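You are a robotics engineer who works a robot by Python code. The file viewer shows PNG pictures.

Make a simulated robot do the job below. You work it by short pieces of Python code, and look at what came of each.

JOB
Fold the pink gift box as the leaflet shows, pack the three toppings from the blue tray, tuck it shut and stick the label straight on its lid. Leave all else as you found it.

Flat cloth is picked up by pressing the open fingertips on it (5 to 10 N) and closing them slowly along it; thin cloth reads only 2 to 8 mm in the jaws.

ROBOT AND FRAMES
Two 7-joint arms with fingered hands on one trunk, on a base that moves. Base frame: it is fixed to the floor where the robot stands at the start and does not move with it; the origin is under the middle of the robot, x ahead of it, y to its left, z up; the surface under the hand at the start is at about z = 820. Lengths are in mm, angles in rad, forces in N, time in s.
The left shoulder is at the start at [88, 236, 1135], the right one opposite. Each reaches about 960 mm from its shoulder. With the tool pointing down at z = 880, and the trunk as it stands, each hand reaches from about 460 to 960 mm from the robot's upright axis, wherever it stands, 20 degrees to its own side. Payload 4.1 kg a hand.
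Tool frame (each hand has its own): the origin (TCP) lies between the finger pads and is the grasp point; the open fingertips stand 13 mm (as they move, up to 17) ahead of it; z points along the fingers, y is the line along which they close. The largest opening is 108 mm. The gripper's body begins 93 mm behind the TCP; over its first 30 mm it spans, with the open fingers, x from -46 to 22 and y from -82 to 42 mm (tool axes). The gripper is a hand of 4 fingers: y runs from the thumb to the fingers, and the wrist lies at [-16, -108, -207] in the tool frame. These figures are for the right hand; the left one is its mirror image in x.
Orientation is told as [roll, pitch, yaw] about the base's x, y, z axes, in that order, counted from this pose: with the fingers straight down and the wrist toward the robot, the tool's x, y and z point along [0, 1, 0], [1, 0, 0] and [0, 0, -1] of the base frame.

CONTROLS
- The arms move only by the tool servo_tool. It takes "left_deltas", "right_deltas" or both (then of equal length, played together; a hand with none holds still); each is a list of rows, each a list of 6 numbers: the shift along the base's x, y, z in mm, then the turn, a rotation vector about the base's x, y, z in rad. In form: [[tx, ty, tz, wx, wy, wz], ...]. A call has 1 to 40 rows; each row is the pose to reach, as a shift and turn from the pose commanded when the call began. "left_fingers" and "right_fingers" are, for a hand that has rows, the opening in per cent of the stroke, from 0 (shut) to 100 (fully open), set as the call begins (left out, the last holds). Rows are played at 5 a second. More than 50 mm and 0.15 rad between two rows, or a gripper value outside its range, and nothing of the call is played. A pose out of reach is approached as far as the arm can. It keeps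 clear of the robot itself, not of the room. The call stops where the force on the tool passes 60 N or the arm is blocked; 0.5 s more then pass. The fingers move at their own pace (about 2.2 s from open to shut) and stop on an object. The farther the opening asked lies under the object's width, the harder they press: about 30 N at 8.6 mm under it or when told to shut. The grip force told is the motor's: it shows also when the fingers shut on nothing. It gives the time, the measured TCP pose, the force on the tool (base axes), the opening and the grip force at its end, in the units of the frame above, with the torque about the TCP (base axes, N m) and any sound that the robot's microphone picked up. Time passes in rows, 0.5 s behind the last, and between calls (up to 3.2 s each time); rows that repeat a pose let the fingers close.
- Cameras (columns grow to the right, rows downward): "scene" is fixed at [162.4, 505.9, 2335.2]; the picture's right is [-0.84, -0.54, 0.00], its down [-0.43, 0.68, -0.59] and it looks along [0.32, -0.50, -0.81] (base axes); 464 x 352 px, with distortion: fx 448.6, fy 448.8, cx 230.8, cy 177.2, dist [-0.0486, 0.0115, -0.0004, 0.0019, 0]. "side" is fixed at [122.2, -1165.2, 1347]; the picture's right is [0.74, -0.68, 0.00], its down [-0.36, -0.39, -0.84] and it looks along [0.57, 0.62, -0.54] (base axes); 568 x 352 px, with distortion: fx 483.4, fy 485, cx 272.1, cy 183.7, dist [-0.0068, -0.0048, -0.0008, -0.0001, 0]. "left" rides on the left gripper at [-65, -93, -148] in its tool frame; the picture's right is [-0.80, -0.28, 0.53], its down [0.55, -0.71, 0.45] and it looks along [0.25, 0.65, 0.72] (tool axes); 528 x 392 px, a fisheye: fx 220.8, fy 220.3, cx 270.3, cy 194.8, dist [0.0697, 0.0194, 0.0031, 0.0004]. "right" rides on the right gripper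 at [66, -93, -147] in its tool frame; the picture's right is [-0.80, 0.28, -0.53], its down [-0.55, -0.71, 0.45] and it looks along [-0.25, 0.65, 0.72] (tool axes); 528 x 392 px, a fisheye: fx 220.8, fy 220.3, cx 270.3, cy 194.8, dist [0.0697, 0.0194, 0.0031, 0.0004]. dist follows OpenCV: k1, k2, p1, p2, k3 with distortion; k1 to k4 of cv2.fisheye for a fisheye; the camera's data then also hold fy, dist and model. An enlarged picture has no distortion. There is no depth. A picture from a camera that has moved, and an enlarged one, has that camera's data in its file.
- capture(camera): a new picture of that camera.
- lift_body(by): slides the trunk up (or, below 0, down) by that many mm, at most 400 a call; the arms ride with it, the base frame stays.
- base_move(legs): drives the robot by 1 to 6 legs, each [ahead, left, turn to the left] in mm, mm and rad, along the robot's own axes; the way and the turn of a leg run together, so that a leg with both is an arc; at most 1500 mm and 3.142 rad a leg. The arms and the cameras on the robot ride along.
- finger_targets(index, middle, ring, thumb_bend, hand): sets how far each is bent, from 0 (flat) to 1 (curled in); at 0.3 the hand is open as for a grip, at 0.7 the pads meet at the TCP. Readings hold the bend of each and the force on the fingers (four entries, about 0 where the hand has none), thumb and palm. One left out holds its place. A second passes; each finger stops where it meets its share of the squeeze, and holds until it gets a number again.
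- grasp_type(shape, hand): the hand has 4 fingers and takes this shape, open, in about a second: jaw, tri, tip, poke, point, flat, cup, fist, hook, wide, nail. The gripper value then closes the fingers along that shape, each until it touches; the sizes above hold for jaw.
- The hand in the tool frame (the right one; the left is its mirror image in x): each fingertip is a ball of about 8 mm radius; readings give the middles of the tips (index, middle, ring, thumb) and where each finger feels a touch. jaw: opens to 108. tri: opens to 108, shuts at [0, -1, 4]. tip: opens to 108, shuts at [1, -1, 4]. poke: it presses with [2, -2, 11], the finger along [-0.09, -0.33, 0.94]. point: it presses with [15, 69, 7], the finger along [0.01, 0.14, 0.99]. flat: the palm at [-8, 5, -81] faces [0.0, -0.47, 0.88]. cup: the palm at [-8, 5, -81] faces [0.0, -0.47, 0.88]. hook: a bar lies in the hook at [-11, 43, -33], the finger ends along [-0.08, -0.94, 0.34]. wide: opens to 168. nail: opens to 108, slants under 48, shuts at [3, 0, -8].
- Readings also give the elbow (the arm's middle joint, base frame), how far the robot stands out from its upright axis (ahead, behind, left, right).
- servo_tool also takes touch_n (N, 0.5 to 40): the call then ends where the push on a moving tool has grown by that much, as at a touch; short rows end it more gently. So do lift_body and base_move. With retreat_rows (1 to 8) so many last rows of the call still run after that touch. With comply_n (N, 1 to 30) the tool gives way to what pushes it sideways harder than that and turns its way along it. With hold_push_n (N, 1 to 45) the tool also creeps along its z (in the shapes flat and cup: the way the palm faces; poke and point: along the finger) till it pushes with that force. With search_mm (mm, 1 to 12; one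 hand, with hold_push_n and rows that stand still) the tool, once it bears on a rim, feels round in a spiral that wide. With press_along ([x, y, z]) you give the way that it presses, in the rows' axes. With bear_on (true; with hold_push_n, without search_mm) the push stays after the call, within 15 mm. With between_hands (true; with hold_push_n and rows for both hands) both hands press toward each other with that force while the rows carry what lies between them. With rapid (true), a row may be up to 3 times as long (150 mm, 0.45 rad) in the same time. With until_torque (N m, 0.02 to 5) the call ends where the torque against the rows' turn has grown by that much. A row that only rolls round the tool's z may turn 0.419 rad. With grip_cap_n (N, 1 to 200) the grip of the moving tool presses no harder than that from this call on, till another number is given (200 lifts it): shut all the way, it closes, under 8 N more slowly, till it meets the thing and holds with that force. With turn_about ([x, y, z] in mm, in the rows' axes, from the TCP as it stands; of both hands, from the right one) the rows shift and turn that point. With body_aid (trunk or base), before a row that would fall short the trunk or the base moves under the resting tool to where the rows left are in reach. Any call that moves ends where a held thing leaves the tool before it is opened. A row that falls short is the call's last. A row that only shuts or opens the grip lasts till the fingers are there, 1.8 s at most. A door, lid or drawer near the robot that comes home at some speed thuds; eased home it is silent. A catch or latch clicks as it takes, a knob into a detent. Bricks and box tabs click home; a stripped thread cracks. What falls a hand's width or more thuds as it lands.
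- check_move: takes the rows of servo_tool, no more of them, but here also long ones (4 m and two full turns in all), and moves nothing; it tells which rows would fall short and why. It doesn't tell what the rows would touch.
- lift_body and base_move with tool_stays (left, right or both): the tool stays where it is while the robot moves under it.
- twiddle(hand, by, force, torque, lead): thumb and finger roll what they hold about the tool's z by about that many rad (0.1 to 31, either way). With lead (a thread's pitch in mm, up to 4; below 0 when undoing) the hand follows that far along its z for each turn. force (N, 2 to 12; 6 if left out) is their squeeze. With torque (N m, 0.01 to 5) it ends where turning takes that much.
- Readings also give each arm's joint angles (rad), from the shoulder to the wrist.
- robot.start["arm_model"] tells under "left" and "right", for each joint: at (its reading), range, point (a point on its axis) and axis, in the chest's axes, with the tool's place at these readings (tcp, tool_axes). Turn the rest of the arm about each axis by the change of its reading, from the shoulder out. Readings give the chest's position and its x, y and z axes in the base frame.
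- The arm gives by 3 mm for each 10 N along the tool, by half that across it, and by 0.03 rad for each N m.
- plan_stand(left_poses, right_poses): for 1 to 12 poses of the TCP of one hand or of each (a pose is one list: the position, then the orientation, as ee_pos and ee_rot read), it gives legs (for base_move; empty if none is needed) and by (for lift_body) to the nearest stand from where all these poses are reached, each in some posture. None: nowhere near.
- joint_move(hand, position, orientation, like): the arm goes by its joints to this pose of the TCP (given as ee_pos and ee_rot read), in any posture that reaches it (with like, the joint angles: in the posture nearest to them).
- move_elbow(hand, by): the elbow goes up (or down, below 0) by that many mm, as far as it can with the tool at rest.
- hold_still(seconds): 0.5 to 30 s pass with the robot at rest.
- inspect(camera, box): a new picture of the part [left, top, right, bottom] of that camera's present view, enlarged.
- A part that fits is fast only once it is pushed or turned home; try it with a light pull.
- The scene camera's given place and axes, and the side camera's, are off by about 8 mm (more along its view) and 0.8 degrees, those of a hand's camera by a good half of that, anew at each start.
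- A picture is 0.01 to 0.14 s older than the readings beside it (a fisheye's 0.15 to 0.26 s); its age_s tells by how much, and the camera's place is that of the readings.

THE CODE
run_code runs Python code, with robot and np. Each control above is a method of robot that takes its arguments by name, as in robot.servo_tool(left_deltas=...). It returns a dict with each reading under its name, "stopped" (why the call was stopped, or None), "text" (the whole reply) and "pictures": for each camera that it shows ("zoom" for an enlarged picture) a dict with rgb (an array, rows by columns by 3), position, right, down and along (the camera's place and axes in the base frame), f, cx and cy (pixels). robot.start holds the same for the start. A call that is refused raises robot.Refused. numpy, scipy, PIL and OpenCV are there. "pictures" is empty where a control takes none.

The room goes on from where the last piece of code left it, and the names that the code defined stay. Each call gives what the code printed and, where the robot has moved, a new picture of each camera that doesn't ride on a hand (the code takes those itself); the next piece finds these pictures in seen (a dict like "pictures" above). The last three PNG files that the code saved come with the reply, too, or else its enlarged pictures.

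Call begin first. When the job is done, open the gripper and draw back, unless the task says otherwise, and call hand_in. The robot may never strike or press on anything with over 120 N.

Request:
begin()

```text
The code runs in /workdir/runs/start0.
clock: 0.0
left_ee_pos: [511.5, 107.8, 957.2]
left_ee_rot: [0.002, 0.004, 0.0]
left_contact_force: [-0.3, -0.2, 0.2]
left_moment: [-0.01, 0.01, 0.03]
left_grip_width: 107.6
left_grasp_force: 0.1
left_shape: jaw
left_bend: [0.3, 0.3, 0.3, 0.3]
left_finger forces: [0.0, 0.0, 0.0, 0.0, 0.1, 0.0]
left_fingertips: [[-9.1, 60.7, 4.7], [10.4, 62.1, 3.7], [27.3, 62.3, -0.4], [6.8, -61.0, 2.0]]
left_joint angles: [0.993, 0.757, -0.857, 2.519, 0.785, -2.016, 1.539]
left_elbow: [397.3, 430.6, 1010.4]
right_ee_pos: [556.1, -430.4, 1019.3]
right_ee_rot: [0.002, 0.002, -0.001]
right_contact_force: [0.2, -0.4, -0.1]
right_moment: [0.01, 0.0, 0.0]
right_grip_width: 107.7
right_grasp_force: 0.0
right_shape: jaw
right_bend: [0.3, 0.3, 0.3, 0.3]
right_finger forces: [0.1, 0.0, 0.1, 0.0, 0.0, 0.0]
right_fingertips: [[8.5, 61.1, 3.7], [-10.1, 61.8, 3.3], [-27.6, 61.8, -0.1], [-7.3, -61.0, 1.8]]
right_joint angles: [0.435, 1.171, 0.073, 2.229, 1.114, -1.705, 0.686]
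right_elbow: [209.0, -581.6, 1015.2]
trunk travel left (down, up): [-632.0, 308.0]
robot x, y, heading: [2.3, -3.4, -0.003]
stands out: [637.0, 289.0, 505.0, 667.0]
chest position: [3.3, -1.6, 1124.1]
chest axes: [[1.0, 0.0, -0.0035], [0.0, 1.0, 0.0011], [0.0035, -0.0011, 1.0]]
at 0 s; pictures: scene, side
```

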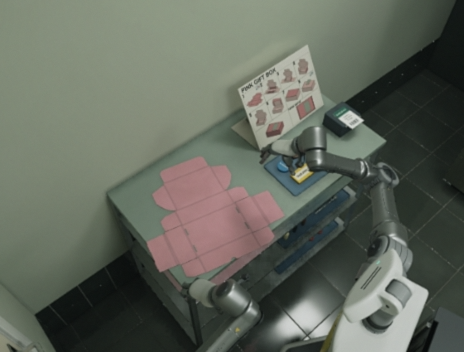

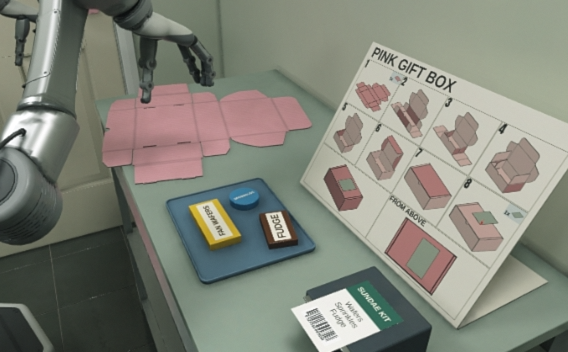

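```python
from PIL import Image
import os, json
def save(p,name,scale=1):
    im=Image.fromarray(p['rgb'])
    if scale!=1: im=im.resize((int(im.width*scale),int(im.height*scale)),Image.LANCZOS)
    im.save(name)
r=robot.inspect(camera='side',box=[300,30,568,335]); save(r['pictures']['zoom'],'a.png'); print(r['text']); print(r['pictures']['zoom']['rgb'].shape)
r=robot.inspect(camera='scene',box=[130,140,300,290]); save(r['pictures']['zoom'],'b.png')
r=robot.inspect(camera='scene',box=[225,35,375,205]); save(r['pictures']['zoom'],'c.png')
print(robot.start.keys()); print(robot.start['arm_model'])
```

```text
1.15 times; it has an f, cx and cy of its own
(351, 568, 3)
dict_keys(['stopped', 'text', 'clock', 'left_ee_pos', 'left_ee_rot', 'left_contact_force', 'left_moment', 'left_grip_width', 'left_grasp_force', 'left_shape', 'left_bend', 'left_finger forces', 'left_fingertips', 'left_joint angles', 'left_elbow', 'right_ee_pos', 'right_ee_rot', 'right_contact_force', 'right_moment', 'right_grip_width', 'right_grasp_force', 'right_shape', 'right_bend', 'right_finger forces', 'right_fingertips', 'right_joint angles', 'right_elbow', 'trunk travel left (down, up)', 'robot x, y, heading', 'stands out', 'chest position', 'chest axes', 'pictures', 'arm_model'])
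{'left': {'at': [0.99239, 0.758, -0.85783, 2.51834, 0.7854, -2.01655, 1.53973], 'range': [[-1.15192, 2.96706], [-0.40143, 2.56563], [-2.56563, 2.56563], [0.03491, 2.51327], [-2.86234, 2.86234], [-2.00713, 2.00713], [-3.00197, 3.00197]], 'point': [[66.1, 166.9, 0.4], [84.2, 237.6, 9.8], [170.6, 302.7, -28.8], [392.3, 430.8, -114.0], [397.3, 326.6, -78.2], [395.4, 126.3, 42.3], [428.8, 126.3, -1.5]], 'axis': [[0.001, -0.9557, -0.2945], [0.5439, -0.2466, 0.8021], [-0.7522, -0.5669, 0.3358], [-0.1681, -0.3276, -0.9297], [0.239, 0.9015, -0.3608], [-0.7951, -0.0316, -0.6056], [-0.606, 0.0008, 0.7955]], 'slides': [False, False, False, False, False, False, False], 'tcp': [504.7, 109.9, -164.1], 'tool_axes': [[0.0, 1.0, -0.001], [1.0, 0.0, 0.0052], [0.0052, -0.001, -1.0]]}, 'right': {'at': [0.43511, 1.17199, 0.07261, 2.22931, 1.11352, -1.70466, 0.68591], 'range': [[-1.15192, 2.96706], [-0.40143, 2.56563], [-2.56563, 2.56563], [0.03491, 2.51327], [-2.86234, 2.86234], [-2.00713, 2.00713], [-3.00197, 3.00197]], 'point': [[66.1, -164.4, 0.7], [75.2, -237.4, 2.8], [106.5, -341.3, -35.0], [207.2, -580.6, -108.5], [286.9, -534.9, -47.5], [438.4, -444.3, 105.7], [471.8, -444.3, 61.9]], 'axis': [[-0.001, -0.955, 0.2966], [-0.9054, -0.125, -0.4057], [0.2723, -0.9042, -0.3291], [-0.3906, -0.4165, 0.821], [0.5288, 0.6284, 0.5704], [0.5037, -0.7733, 0.385], [0.6064, -0.001, -0.7952]], 'slides': [False, False, False, False, False, False, False], 'tcp': [547.8, -428.3, -100.7], 'tool_axes': [[0.0, 1.0, -0.0012], [1.0, 0.0, 0.0057], [0.0057, -0.0012, -1.0]]}}
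at 0 s; pictures: a.png, b.png, c.png
```

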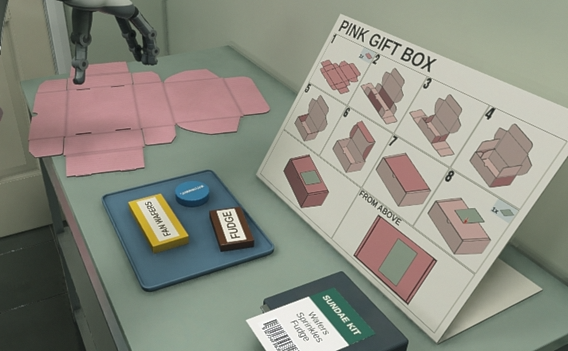

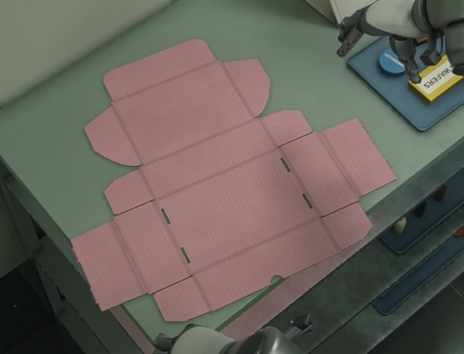

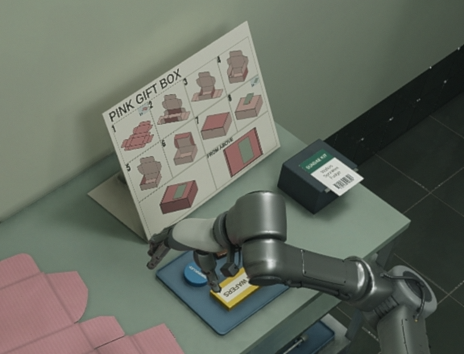

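```python
r=robot.inspect(camera='side',box=[345,55,445,125]); save(r['pictures']['zoom'],'a.png',1.6); print(r['text'])
r=robot.inspect(camera='side',box=[425,95,565,200]); save(r['pictures']['zoom'],'b.png',1.6)
r=robot.inspect(camera='side',box=[315,105,455,215]); save(r['pictures']['zoom'],'c.png',1.6)
```

```text
5.02 times; it has an f, cx and cy of its own
at 0 s; pictures: a.png, b.png, c.png
```

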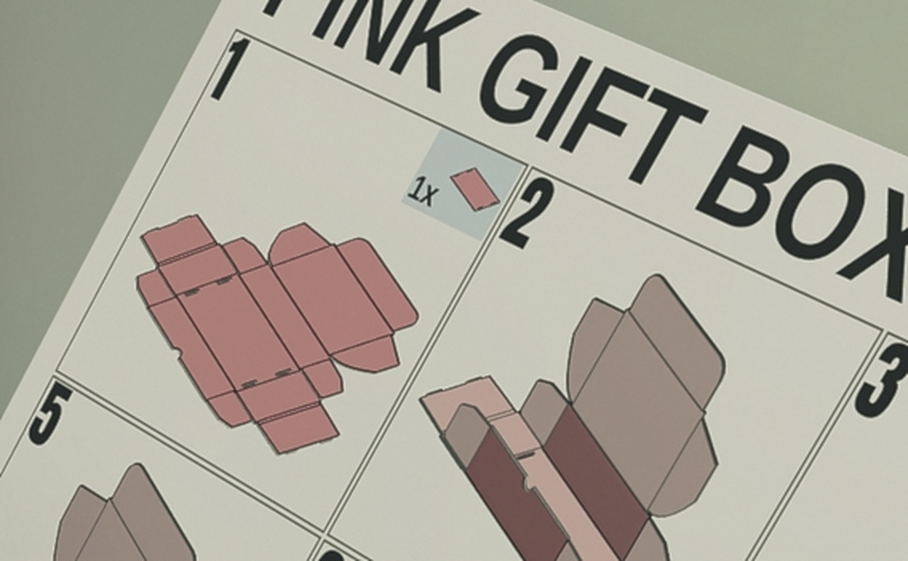

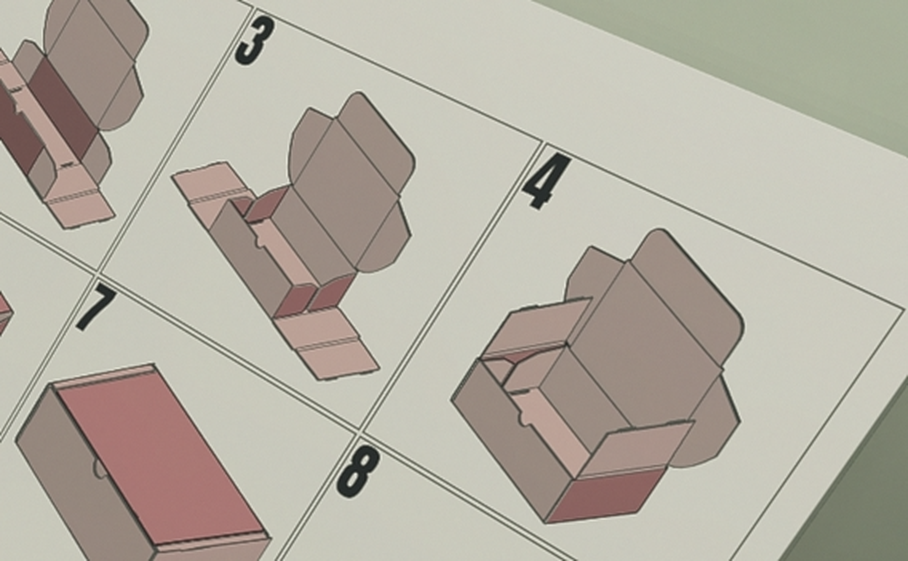

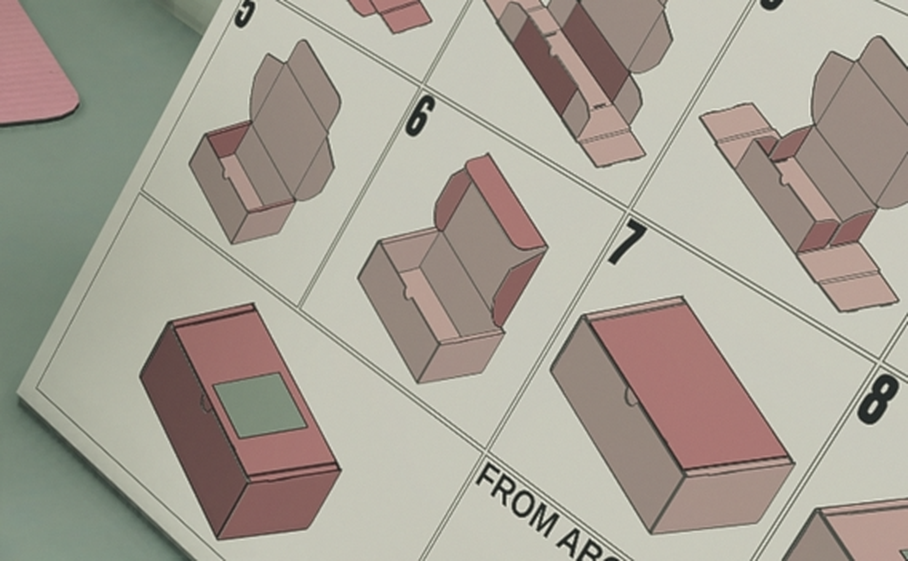

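```python
r=robot.inspect(camera='side',box=[375,175,545,300]); save(r['pictures']['zoom'],'a.png',1.6); print(r['text'])
r=robot.capture(camera='left'); save(r['pictures']['left'],'b.png',1.6); print(r['text'])
r=robot.capture(camera='right'); save(r['pictures']['right'],'c.png',1.6)
print({k:v for k,v in r['pictures']['right'].items() if k!='rgb'})
```

```text
2.81 times; it has an f, cx and cy of its own
taken
{'position': array([ 462.8, -363.4, 1166.2]), 'right': array([ 0.2846, -0.7978,  0.5315]), 'down': array([-0.7053, -0.5498, -0.4476]), 'along': array([ 0.6493, -0.2475, -0.7191]), 'f': 220.8, 'cx': 270.3, 'cy': 194.8, 'fy': 220.3, 'dist': array([0.0697, 0.0194, 0.0031, 0.0004]), 'model': 'fisheye', 'age_s': 0.237}
at 0 s; pictures: a.png, b.png, c.png
```

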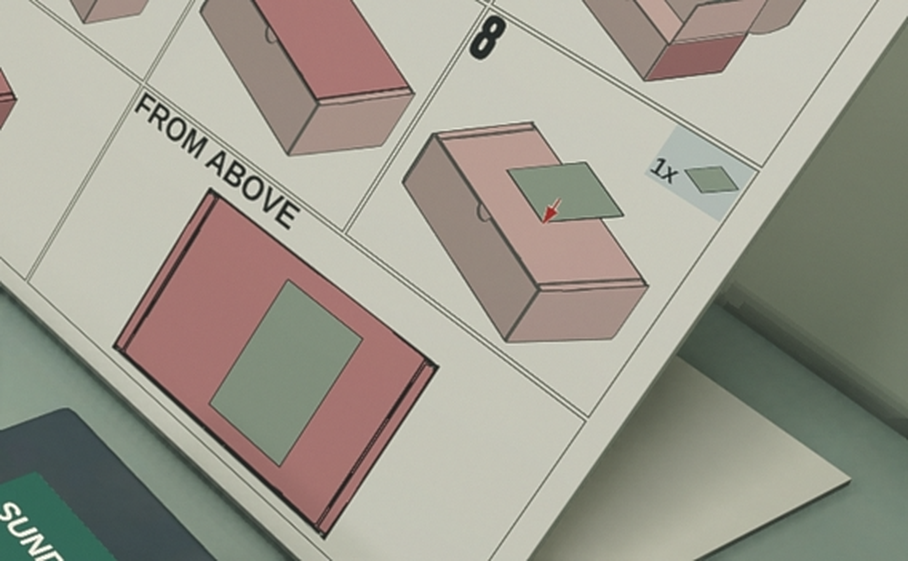

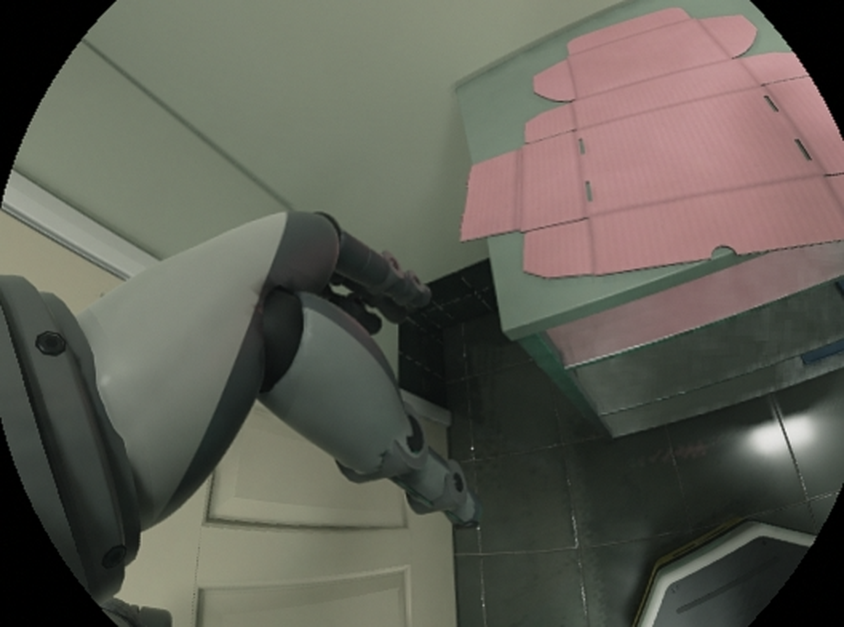

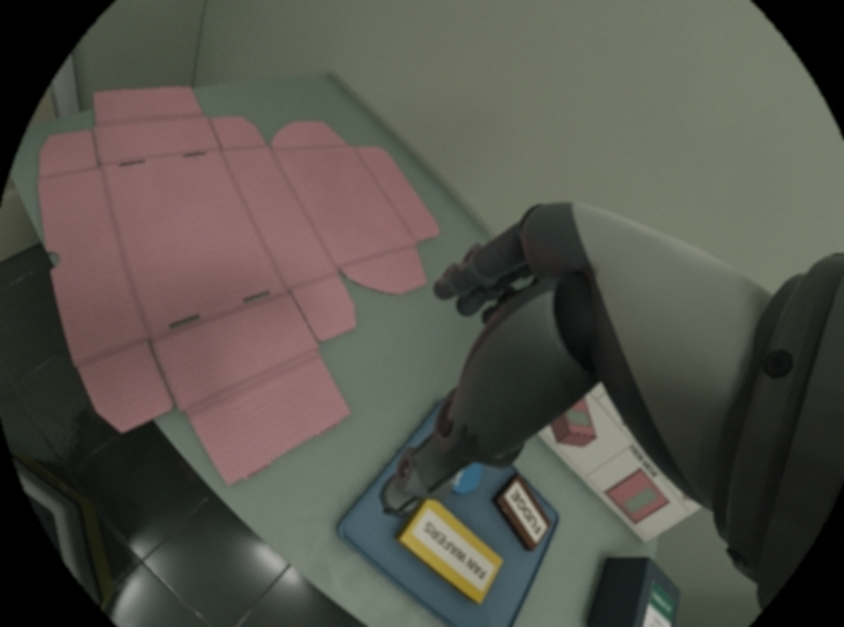

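```python
import cv2
from scipy.spatial.transform import Rotation as Rot
def camR(p): return np.array([p['right'],p['down'],p['along']],float)
def proj(p,P):
    P=np.atleast_2d(np.array(P,float)); c=(P-np.array(p['position']))@camR(p).T
    fx=p['f']; fy=p.get('fy',fx); d=p.get('dist',None); m=p.get('model',None)
    if m=='fisheye':
        r=np.hypot(c[:,0],c[:,1])+1e-9; th=np.arctan2(r,c[:,2]); k=d
        td=th*(1+k[0]*th**2+k[1]*th**4+k[2]*th**6+k[3]*th**8)
        x=c[:,0]/r*td; y=c[:,1]/r*td
    else:
        z=np.where(c[:,2]>1,c[:,2],1e-3)
        x=c[:,0]/z; y=c[:,1]/z
        if d is not None and np.any(np.array(d)!=0):
            k1,k2,p1,p2,k3=d; r2=x*x+y*y; s=1+k1*r2+k2*r2**2+k3*r2**3
            x,y=x*s+2*p1*x*y+p2*(r2+2*x*x), y*s+p1*(r2+2*y*y)+2*p2*x*y
    return np.c_[fx*x+p['cx'],fy*y+p['cy']]
def ray(p,uv):
    uv=np.atleast_2d(np.array(uv,float)); fx=p['f']; fy=p.get('fy',fx); d=p.get('dist',None); m=p.get('model',None)
    x=(uv[:,0]-p['cx'])/fx; y=(uv[:,1]-p['cy'])/fy
    if m=='fisheye':
        td=np.hypot(x,y)+1e-12; th=td.copy(); k=d
        for i in range(30):
            f=th*(1+k[0]*th**2+k[1]*th**4+k[2]*th**6+k[3]*th**8)-td
            df=1+3*k[0]*th**2+5*k[1]*th**4+7*k[2]*th**6+9*k[3]*th**8
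            th-=f/df
        c=np.c_[x/td*np.sin(th),y/td*np.sin(th),np.cos(th)]
    else:
        if d is not None and np.any(np.array(d)!=0):
            q=cv2.undistortPoints(np.c_[x,y].reshape(-1,1,2),np.eye(3),np.array(d,float)).reshape(-1,2); x,y=q[:,0],q[:,1]
        c=np.c_[x,y,np.ones_like(x)]; c/=np.linalg.norm(c,axis=1)[:,None]
    return c@camR(p)
def onz(p,uv,z):
    d=ray(p,uv); o=np.array(p['position']); t=(z-o[2])/d[:,2]; return o+d*t[:,None]
def tri(obs):
    A=np.zeros((3,3)); b=np.zeros(3)
    for p,uv in obs:
        d=ray(p,uv)[0]; M=np.eye(3)-np.outer(d,d); A+=M; b+=M@np.array(p['position'])
    X=np.linalg.solve(A,b)
    res=[np.linalg.norm(np.cross(X-np.array(p['position']),ray(p,uv)[0])) for p,uv in obs]
    return X,res
def top(p,xr,yr,z,s=1.5,grid=50,name=None):
    # picture up = +x, picture left = +y
    xs=np.arange(xr[1],xr[0],-1/s); ys=np.arange(yr[1],yr[0],-1/s)
    X,Y=np.meshgrid(xs,ys,indexing='ij'); uv=proj(p,np.c_[X.ravel(),Y.ravel(),np.full(X.size,z)]).astype(np.float32)
    im=cv2.remap(p['rgb'],uv[:,0].reshape(X.shape),uv[:,1].reshape(X.shape),cv2.INTER_CUBIC)
    im=np.ascontiguousarray(im)
    if grid:
        ov=im.copy()
        for x in np.arange(np.ceil(xr[0]/grid)*grid,xr[1],grid):
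            v=int(round((xr[1]-x)*s)); cv2.line(ov,(0,v),(im.shape[1],v),(255,255,0),1); cv2.putText(im,str(int(x)),(2,v-2),0,0.4,(255,255,255),1);cv2.putText(ov,str(int(x)),(2,v-2),0,0.4,(255,255,255),1)
        for y in np.arange(np.ceil(yr[0]/grid)*grid,yr[1],grid):
            u=int(round((yr[1]-y)*s)); cv2.line(ov,(u,0),(u,im.shape[0]),(255,255,0),1); cv2.putText(im,str(int(y)),(u+2,12),0,0.4,(255,255,255),1);cv2.putText(ov,str(int(y)),(u+2,12),0,0.4,(255,255,255),1)
        im=cv2.addWeighted(im,0.75,ov,0.25,0)
    if name: Image.fromarray(im).save(name)
    return im
S0=robot.inspect(camera='scene',box=[130,140,300,290])['pictures']['zoom']
D0=robot.inspect(camera='side',box=[90,70,320,200])['pictures']['zoom']
L0=robot.capture(camera='left')['pictures']['left']; R0=robot.capture(camera='right')['pictures']['right']
print({k:v for k,v in S0.items() if k!='rgb'})
top(S0,(480,1050),(-350,300),820,name='a.png'); top(R0,(480,1050),(-350,300),820,name='b.png'); top(L0,(480,1050),(-350,300),820,name='c.png')
```

```text
{'position': array([ 162.4,  505.9, 2335.2]), 'right': array([-0.8443, -0.5359,  0.    ]), 'down': array([-0.4331,  0.6823, -0.589 ]), 'along': array([ 0.3157, -0.4973, -0.8081]), 'f': 1053.9, 'cx': 269.7, 'cy': 87.5, 'age_s': 0.063}
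at 0 s; pictures: a.png, b.png, c.png
```

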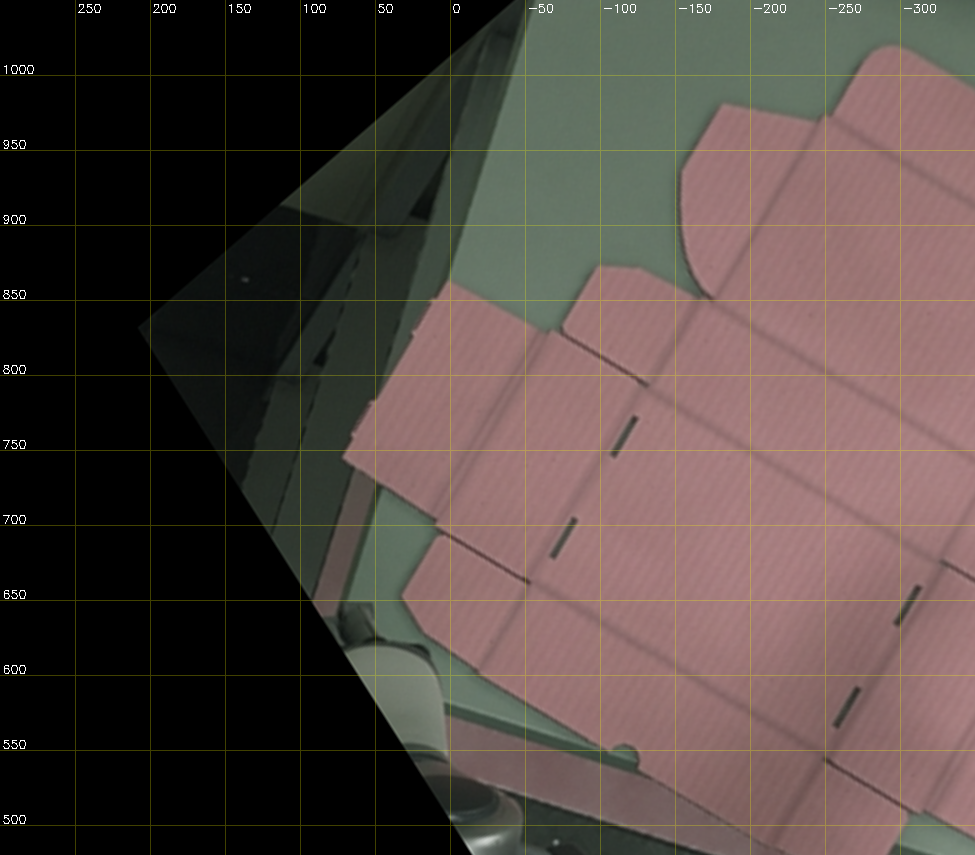

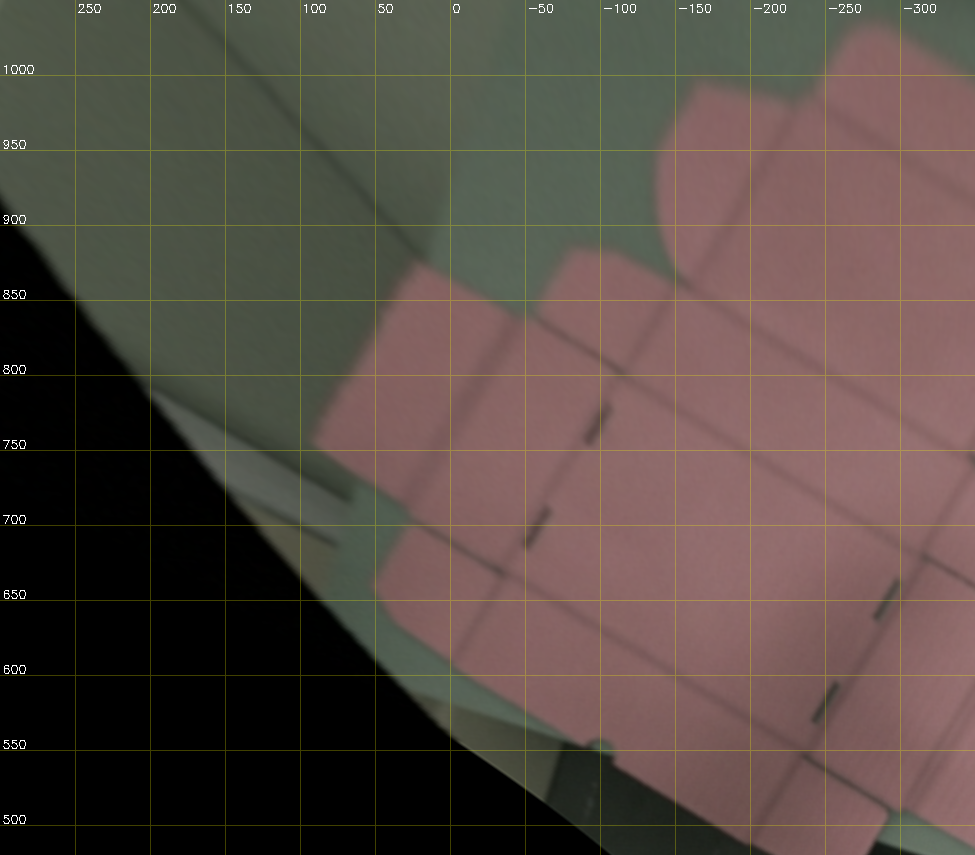

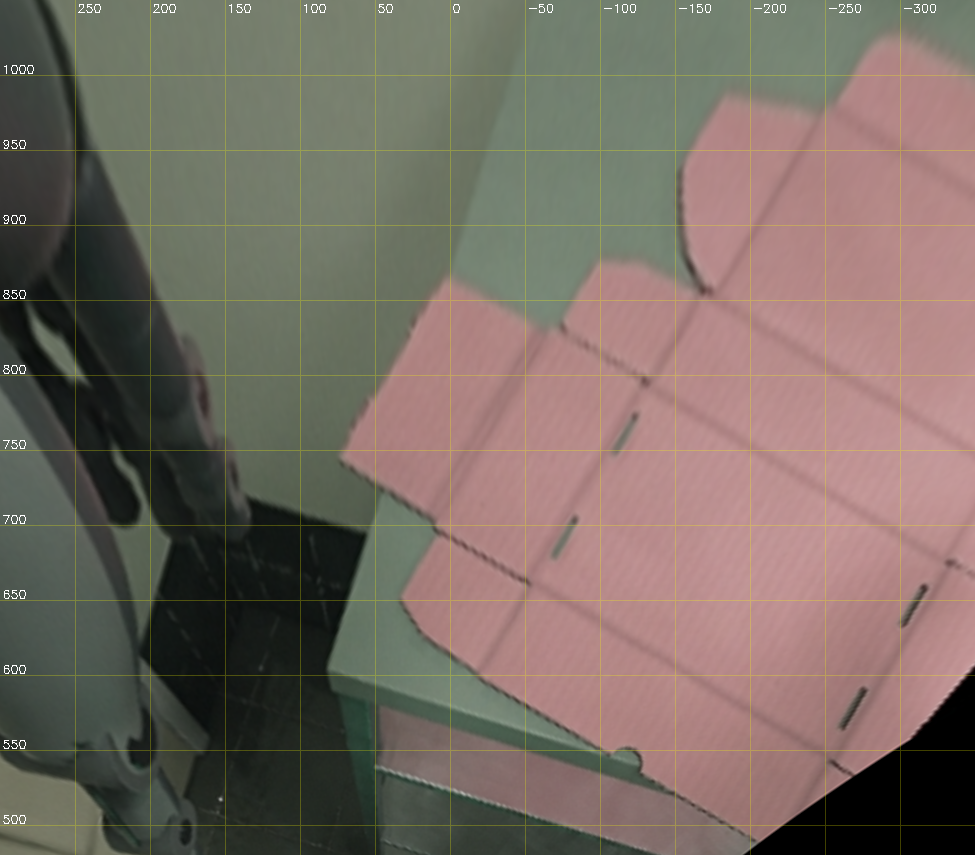

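```python
S1=robot.capture(camera='scene')['pictures']['scene']
S2=robot.inspect(camera='scene',box=[100,60,400,310])['pictures']['zoom']
top(S2,(150,1200),(-1000,200),820,s=0.85,grid=100,name='a.png')
save(S1,'b.png',2); save(robot.capture(camera='side')['pictures']['side'],'c.png',1.7)
```

```text
at 0 s; pictures: a.png, b.png, c.png
```

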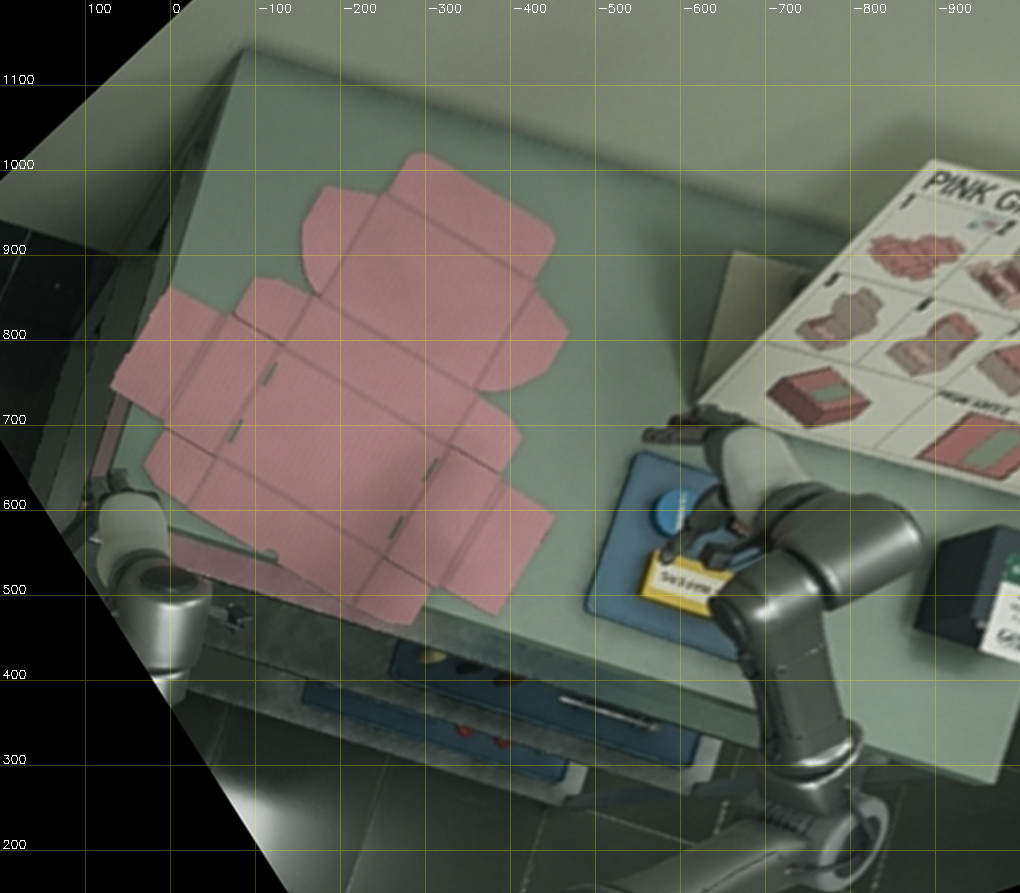

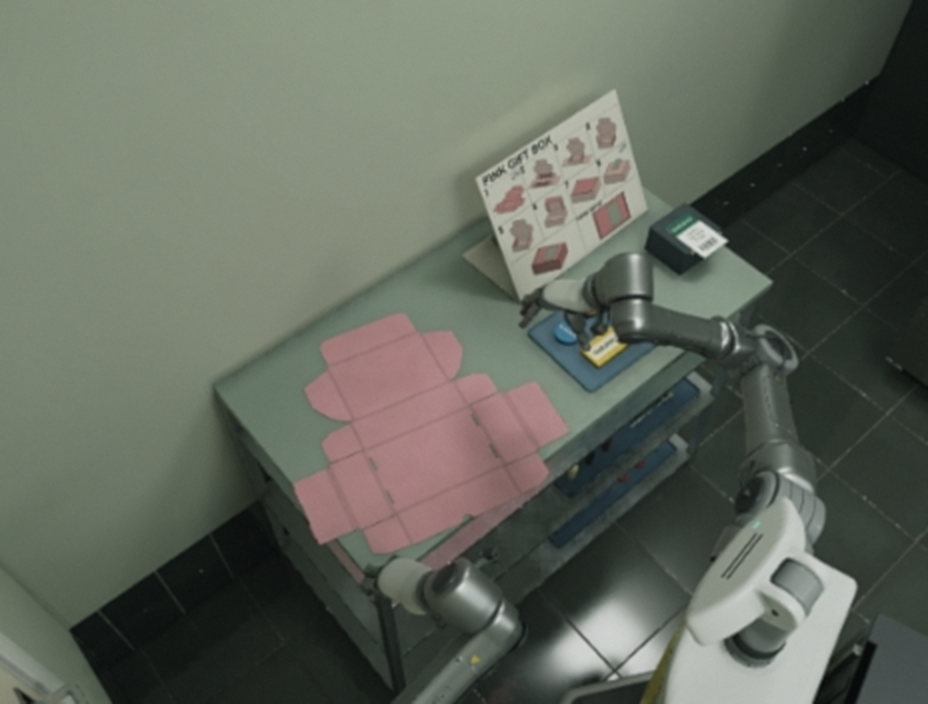

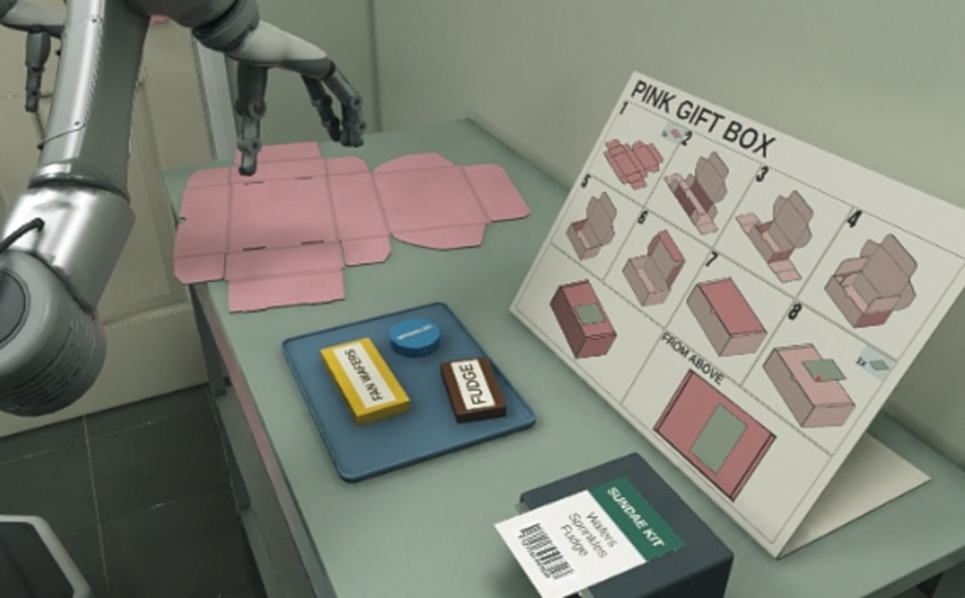

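```python
def Rz(a): c,s=np.cos(a),np.sin(a); return np.array([[c,-s,0],[s,c,0],[0,0,1.]])
def topF(p,org,ang,xr,yr,z,s=1.5,grid=50,name=None):
    # frame: u = ahead (ang), v = left ; picture up = +u
    q=dict(p); R=Rz(ang); o=np.array([org[0],org[1],0.])
    q['position']=R.T@(np.array(p['position'])-o)
    for k in ('right','down','along'): q[k]=R.T@np.array(p[k])
    return top(q,xr,yr,z,s,grid,name)
org=np.array([669.5,-190.5]); ang=np.radians(-30.8)
Sa=robot.inspect(camera='scene',box=[140,200,220,285])['pictures']['zoom']
Sb=robot.inspect(camera='scene',box=[210,180,290,262])['pictures']['zoom']
topF(S0,org,ang,(-170,380),(-290,290),822,s=1.8,grid=20,name='a.png')
topF(Sa,org,ang,(-160,160),(40,290),822,s=3,grid=20,name='b.png')
topF(Sb,org,ang,(-160,160),(-290,-40),822,s=3,grid=20,name='c.png')
```

```text
at 0 s; pictures: a.png, b.png, c.png
```

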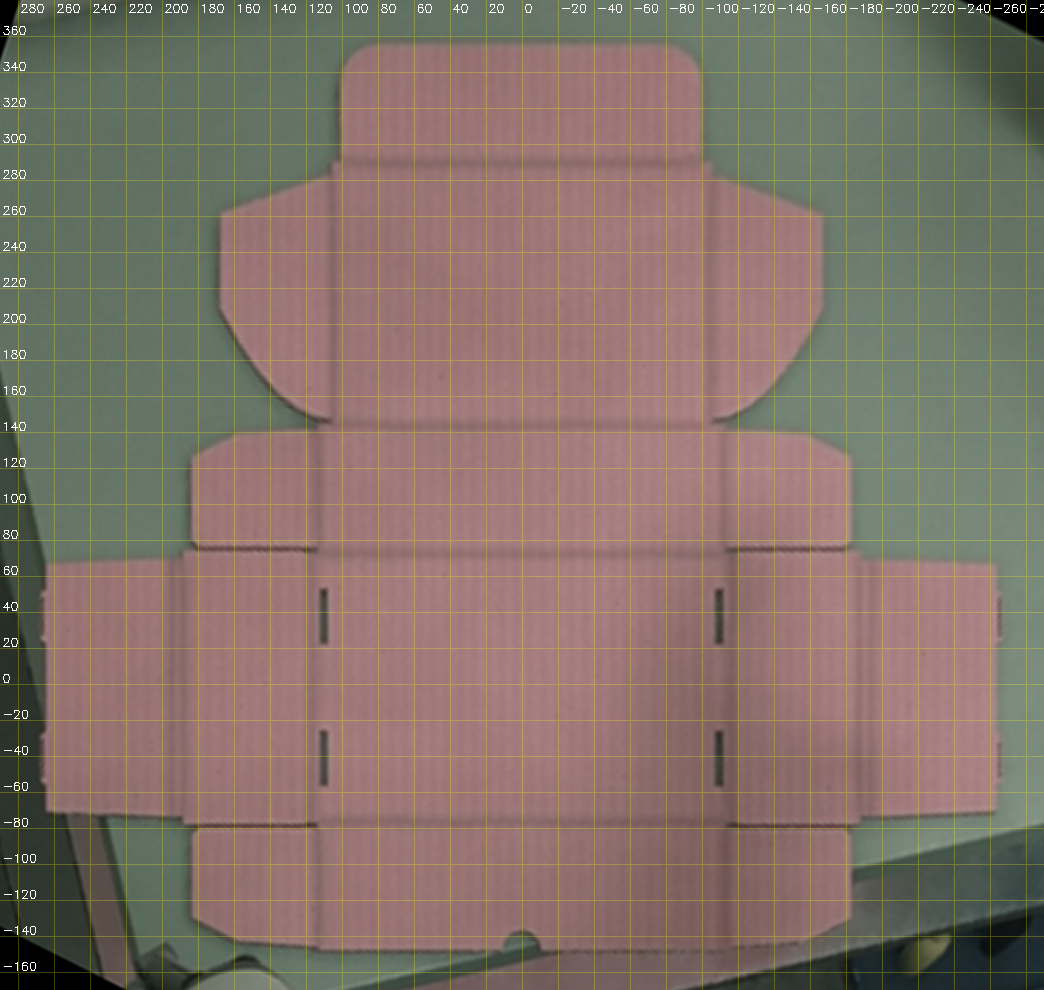

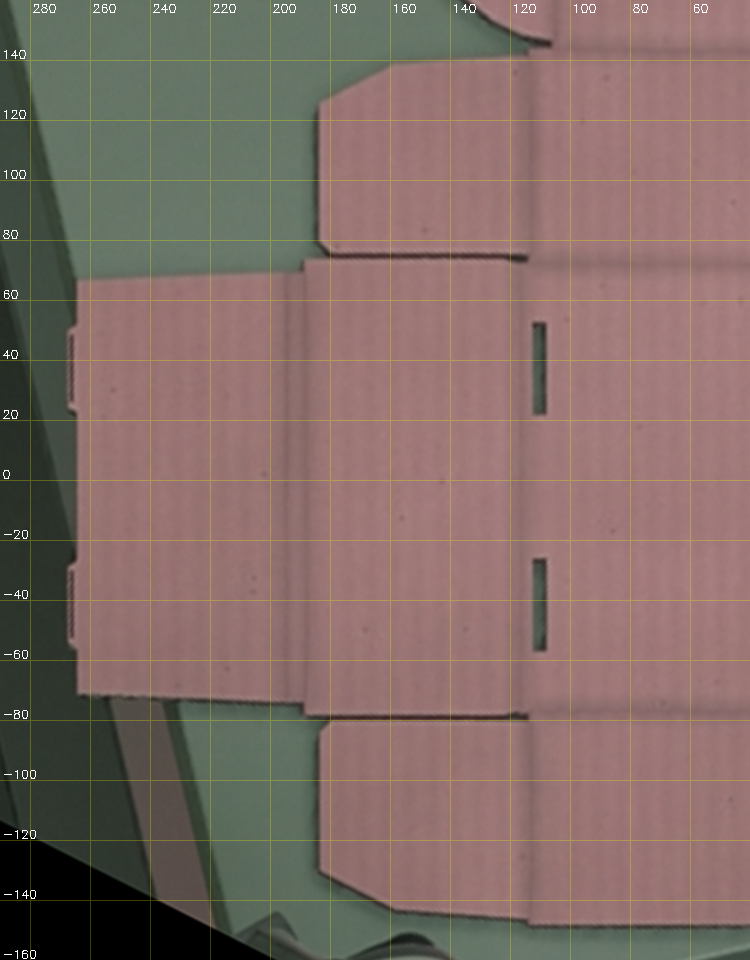

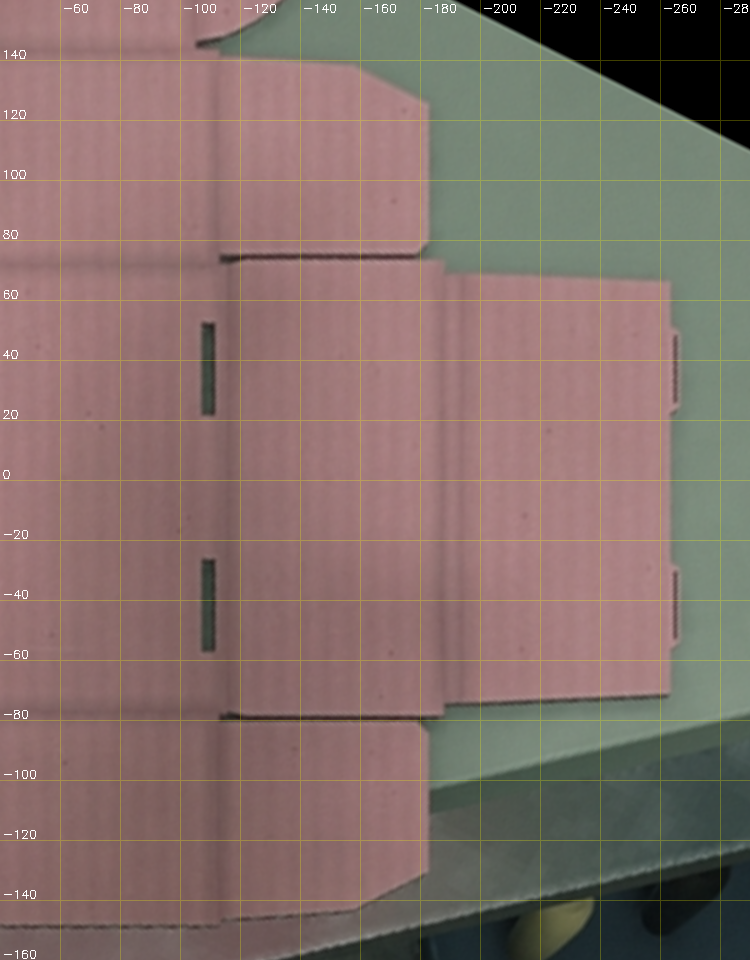

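```python
ims=[]
for sh in ['jaw','poke','point','flat','nail','hook']:
    r=robot.grasp_type(shape=sh,hand='right')
    print(sh,r['right_bend'],r['right_fingertips'],r['right_grip_width'])
    z=robot.inspect(camera='side',box=[70,0,240,125])['pictures']['zoom']; ims.append(z['rgb'])
Image.fromarray(np.vstack([np.hstack(ims[0:2]),np.hstack(ims[2:4]),np.hstack(ims[4:6])])).save('a.png')
r=robot.grasp_type(shape='jaw',hand='right'); print(r['text'])
```

```text
jaw [0.3, 0.3, 0.3, 0.3] [[8.5, 61.1, 3.7], [-10.1, 61.8, 3.3], [-27.6, 61.8, -0.1], [-7.3, -61.0, 1.8]] 107.7
poke [0.67, 0.92, 0.92, 1.0] [[1.4, 5.2, 5.0], [-9.7, -4.4, -48.6], [-27.0, -7.5, -55.3], [5.9, -1.7, -43.0]] 0.0
point [0.26, 0.96, 0.98, 0.95] [[15.5, 67.5, 1.9], [-11.0, -8.9, -55.4], [-27.7, -9.9, -64.2], [10.9, 36.0, -28.6]] 0.0
flat [0.01, 0.06, 0.04, 0.32] [[12.0, 102.7, -24.9], [-11.5, 106.1, -11.5], [-35.2, 101.0, -21.9], [13.7, 52.2, -30.3]] 0.0
nail [0.31, 0.9, 0.93, 0.13] [[-0.4, 61.4, 3.0], [-9.3, -4.1, -46.1], [-27.3, -7.3, -56.0], [-7.1, -55.1, 3.9]] 102.5
hook [0.42, 0.5, 0.54, 0.31] [[8.9, 51.5, -13.4], [-11.2, 40.3, -10.0], [-31.2, 35.9, -15.2], [12.0, 45.0, -20.2]] 40.1
clock: 8.4
left_ee_pos: [512.4, 107.8, 957.4]
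left_ee_rot: [0.002, 0.006, 0.0]
left_contact_force: [0.1, 0.8, -0.3]
left_moment: [0.02, 0.0, -0.01]
left_grip_width: 107.6
left_grasp_force: 0.1
left_shape: jaw
left_bend: [0.3, 0.3, 0.3, 0.3]
left_finger forces: [0.0, 0.0, 0.1, 0.0, 0.0, 0.0]
left_fingertips: [[-9.1, 60.7, 4.7], [10.4, 62.1, 3.7], [27.3, 62.3, -0.4], [6.8, -61.0, 2.0]]
left_joint angles: [0.993, 0.757, -0.857, 2.517, 0.787, -2.018, 1.539]
left_elbow: [398.2, 429.4, 1011.1]
right_ee_pos: [555.9, -430.5, 1019.6]
right_ee_rot: [0.002, 0.002, -0.001]
right_contact_force: [0.2, -0.6, -0.6]
right_moment: [0.0, -0.02, 0.0]
right_grip_width: 102.4
right_grasp_force: 0.0
right_shape: jaw
right_bend: [0.32, 0.31, 0.32, 0.31]
right_finger forces: [0.0, 0.0, 0.0, 0.1, 0.0, 0.0]
right_fingertips: [[7.8, 59.0, 4.0], [-9.7, 60.7, 3.8], [-27.5, 60.2, 0.2], [-7.4, -57.2, 3.1]]
right_joint angles: [0.436, 1.173, 0.073, 2.229, 1.115, -1.705, 0.686]
right_elbow: [209.0, -581.6, 1015.2]
trunk travel left (down, up): [-632.0, 308.0]
robot x, y, heading: [2.3, -3.4, -0.003]
stands out: [637.0, 289.0, 505.0, 667.0]
chest position: [3.3, -1.6, 1124.1]
chest axes: [[1.0, 0.0, -0.0035], [0.0, 1.0, 0.0011], [0.0035, -0.0011, 1.0]]
at 8 s; pictures: scene, side, a.png
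```

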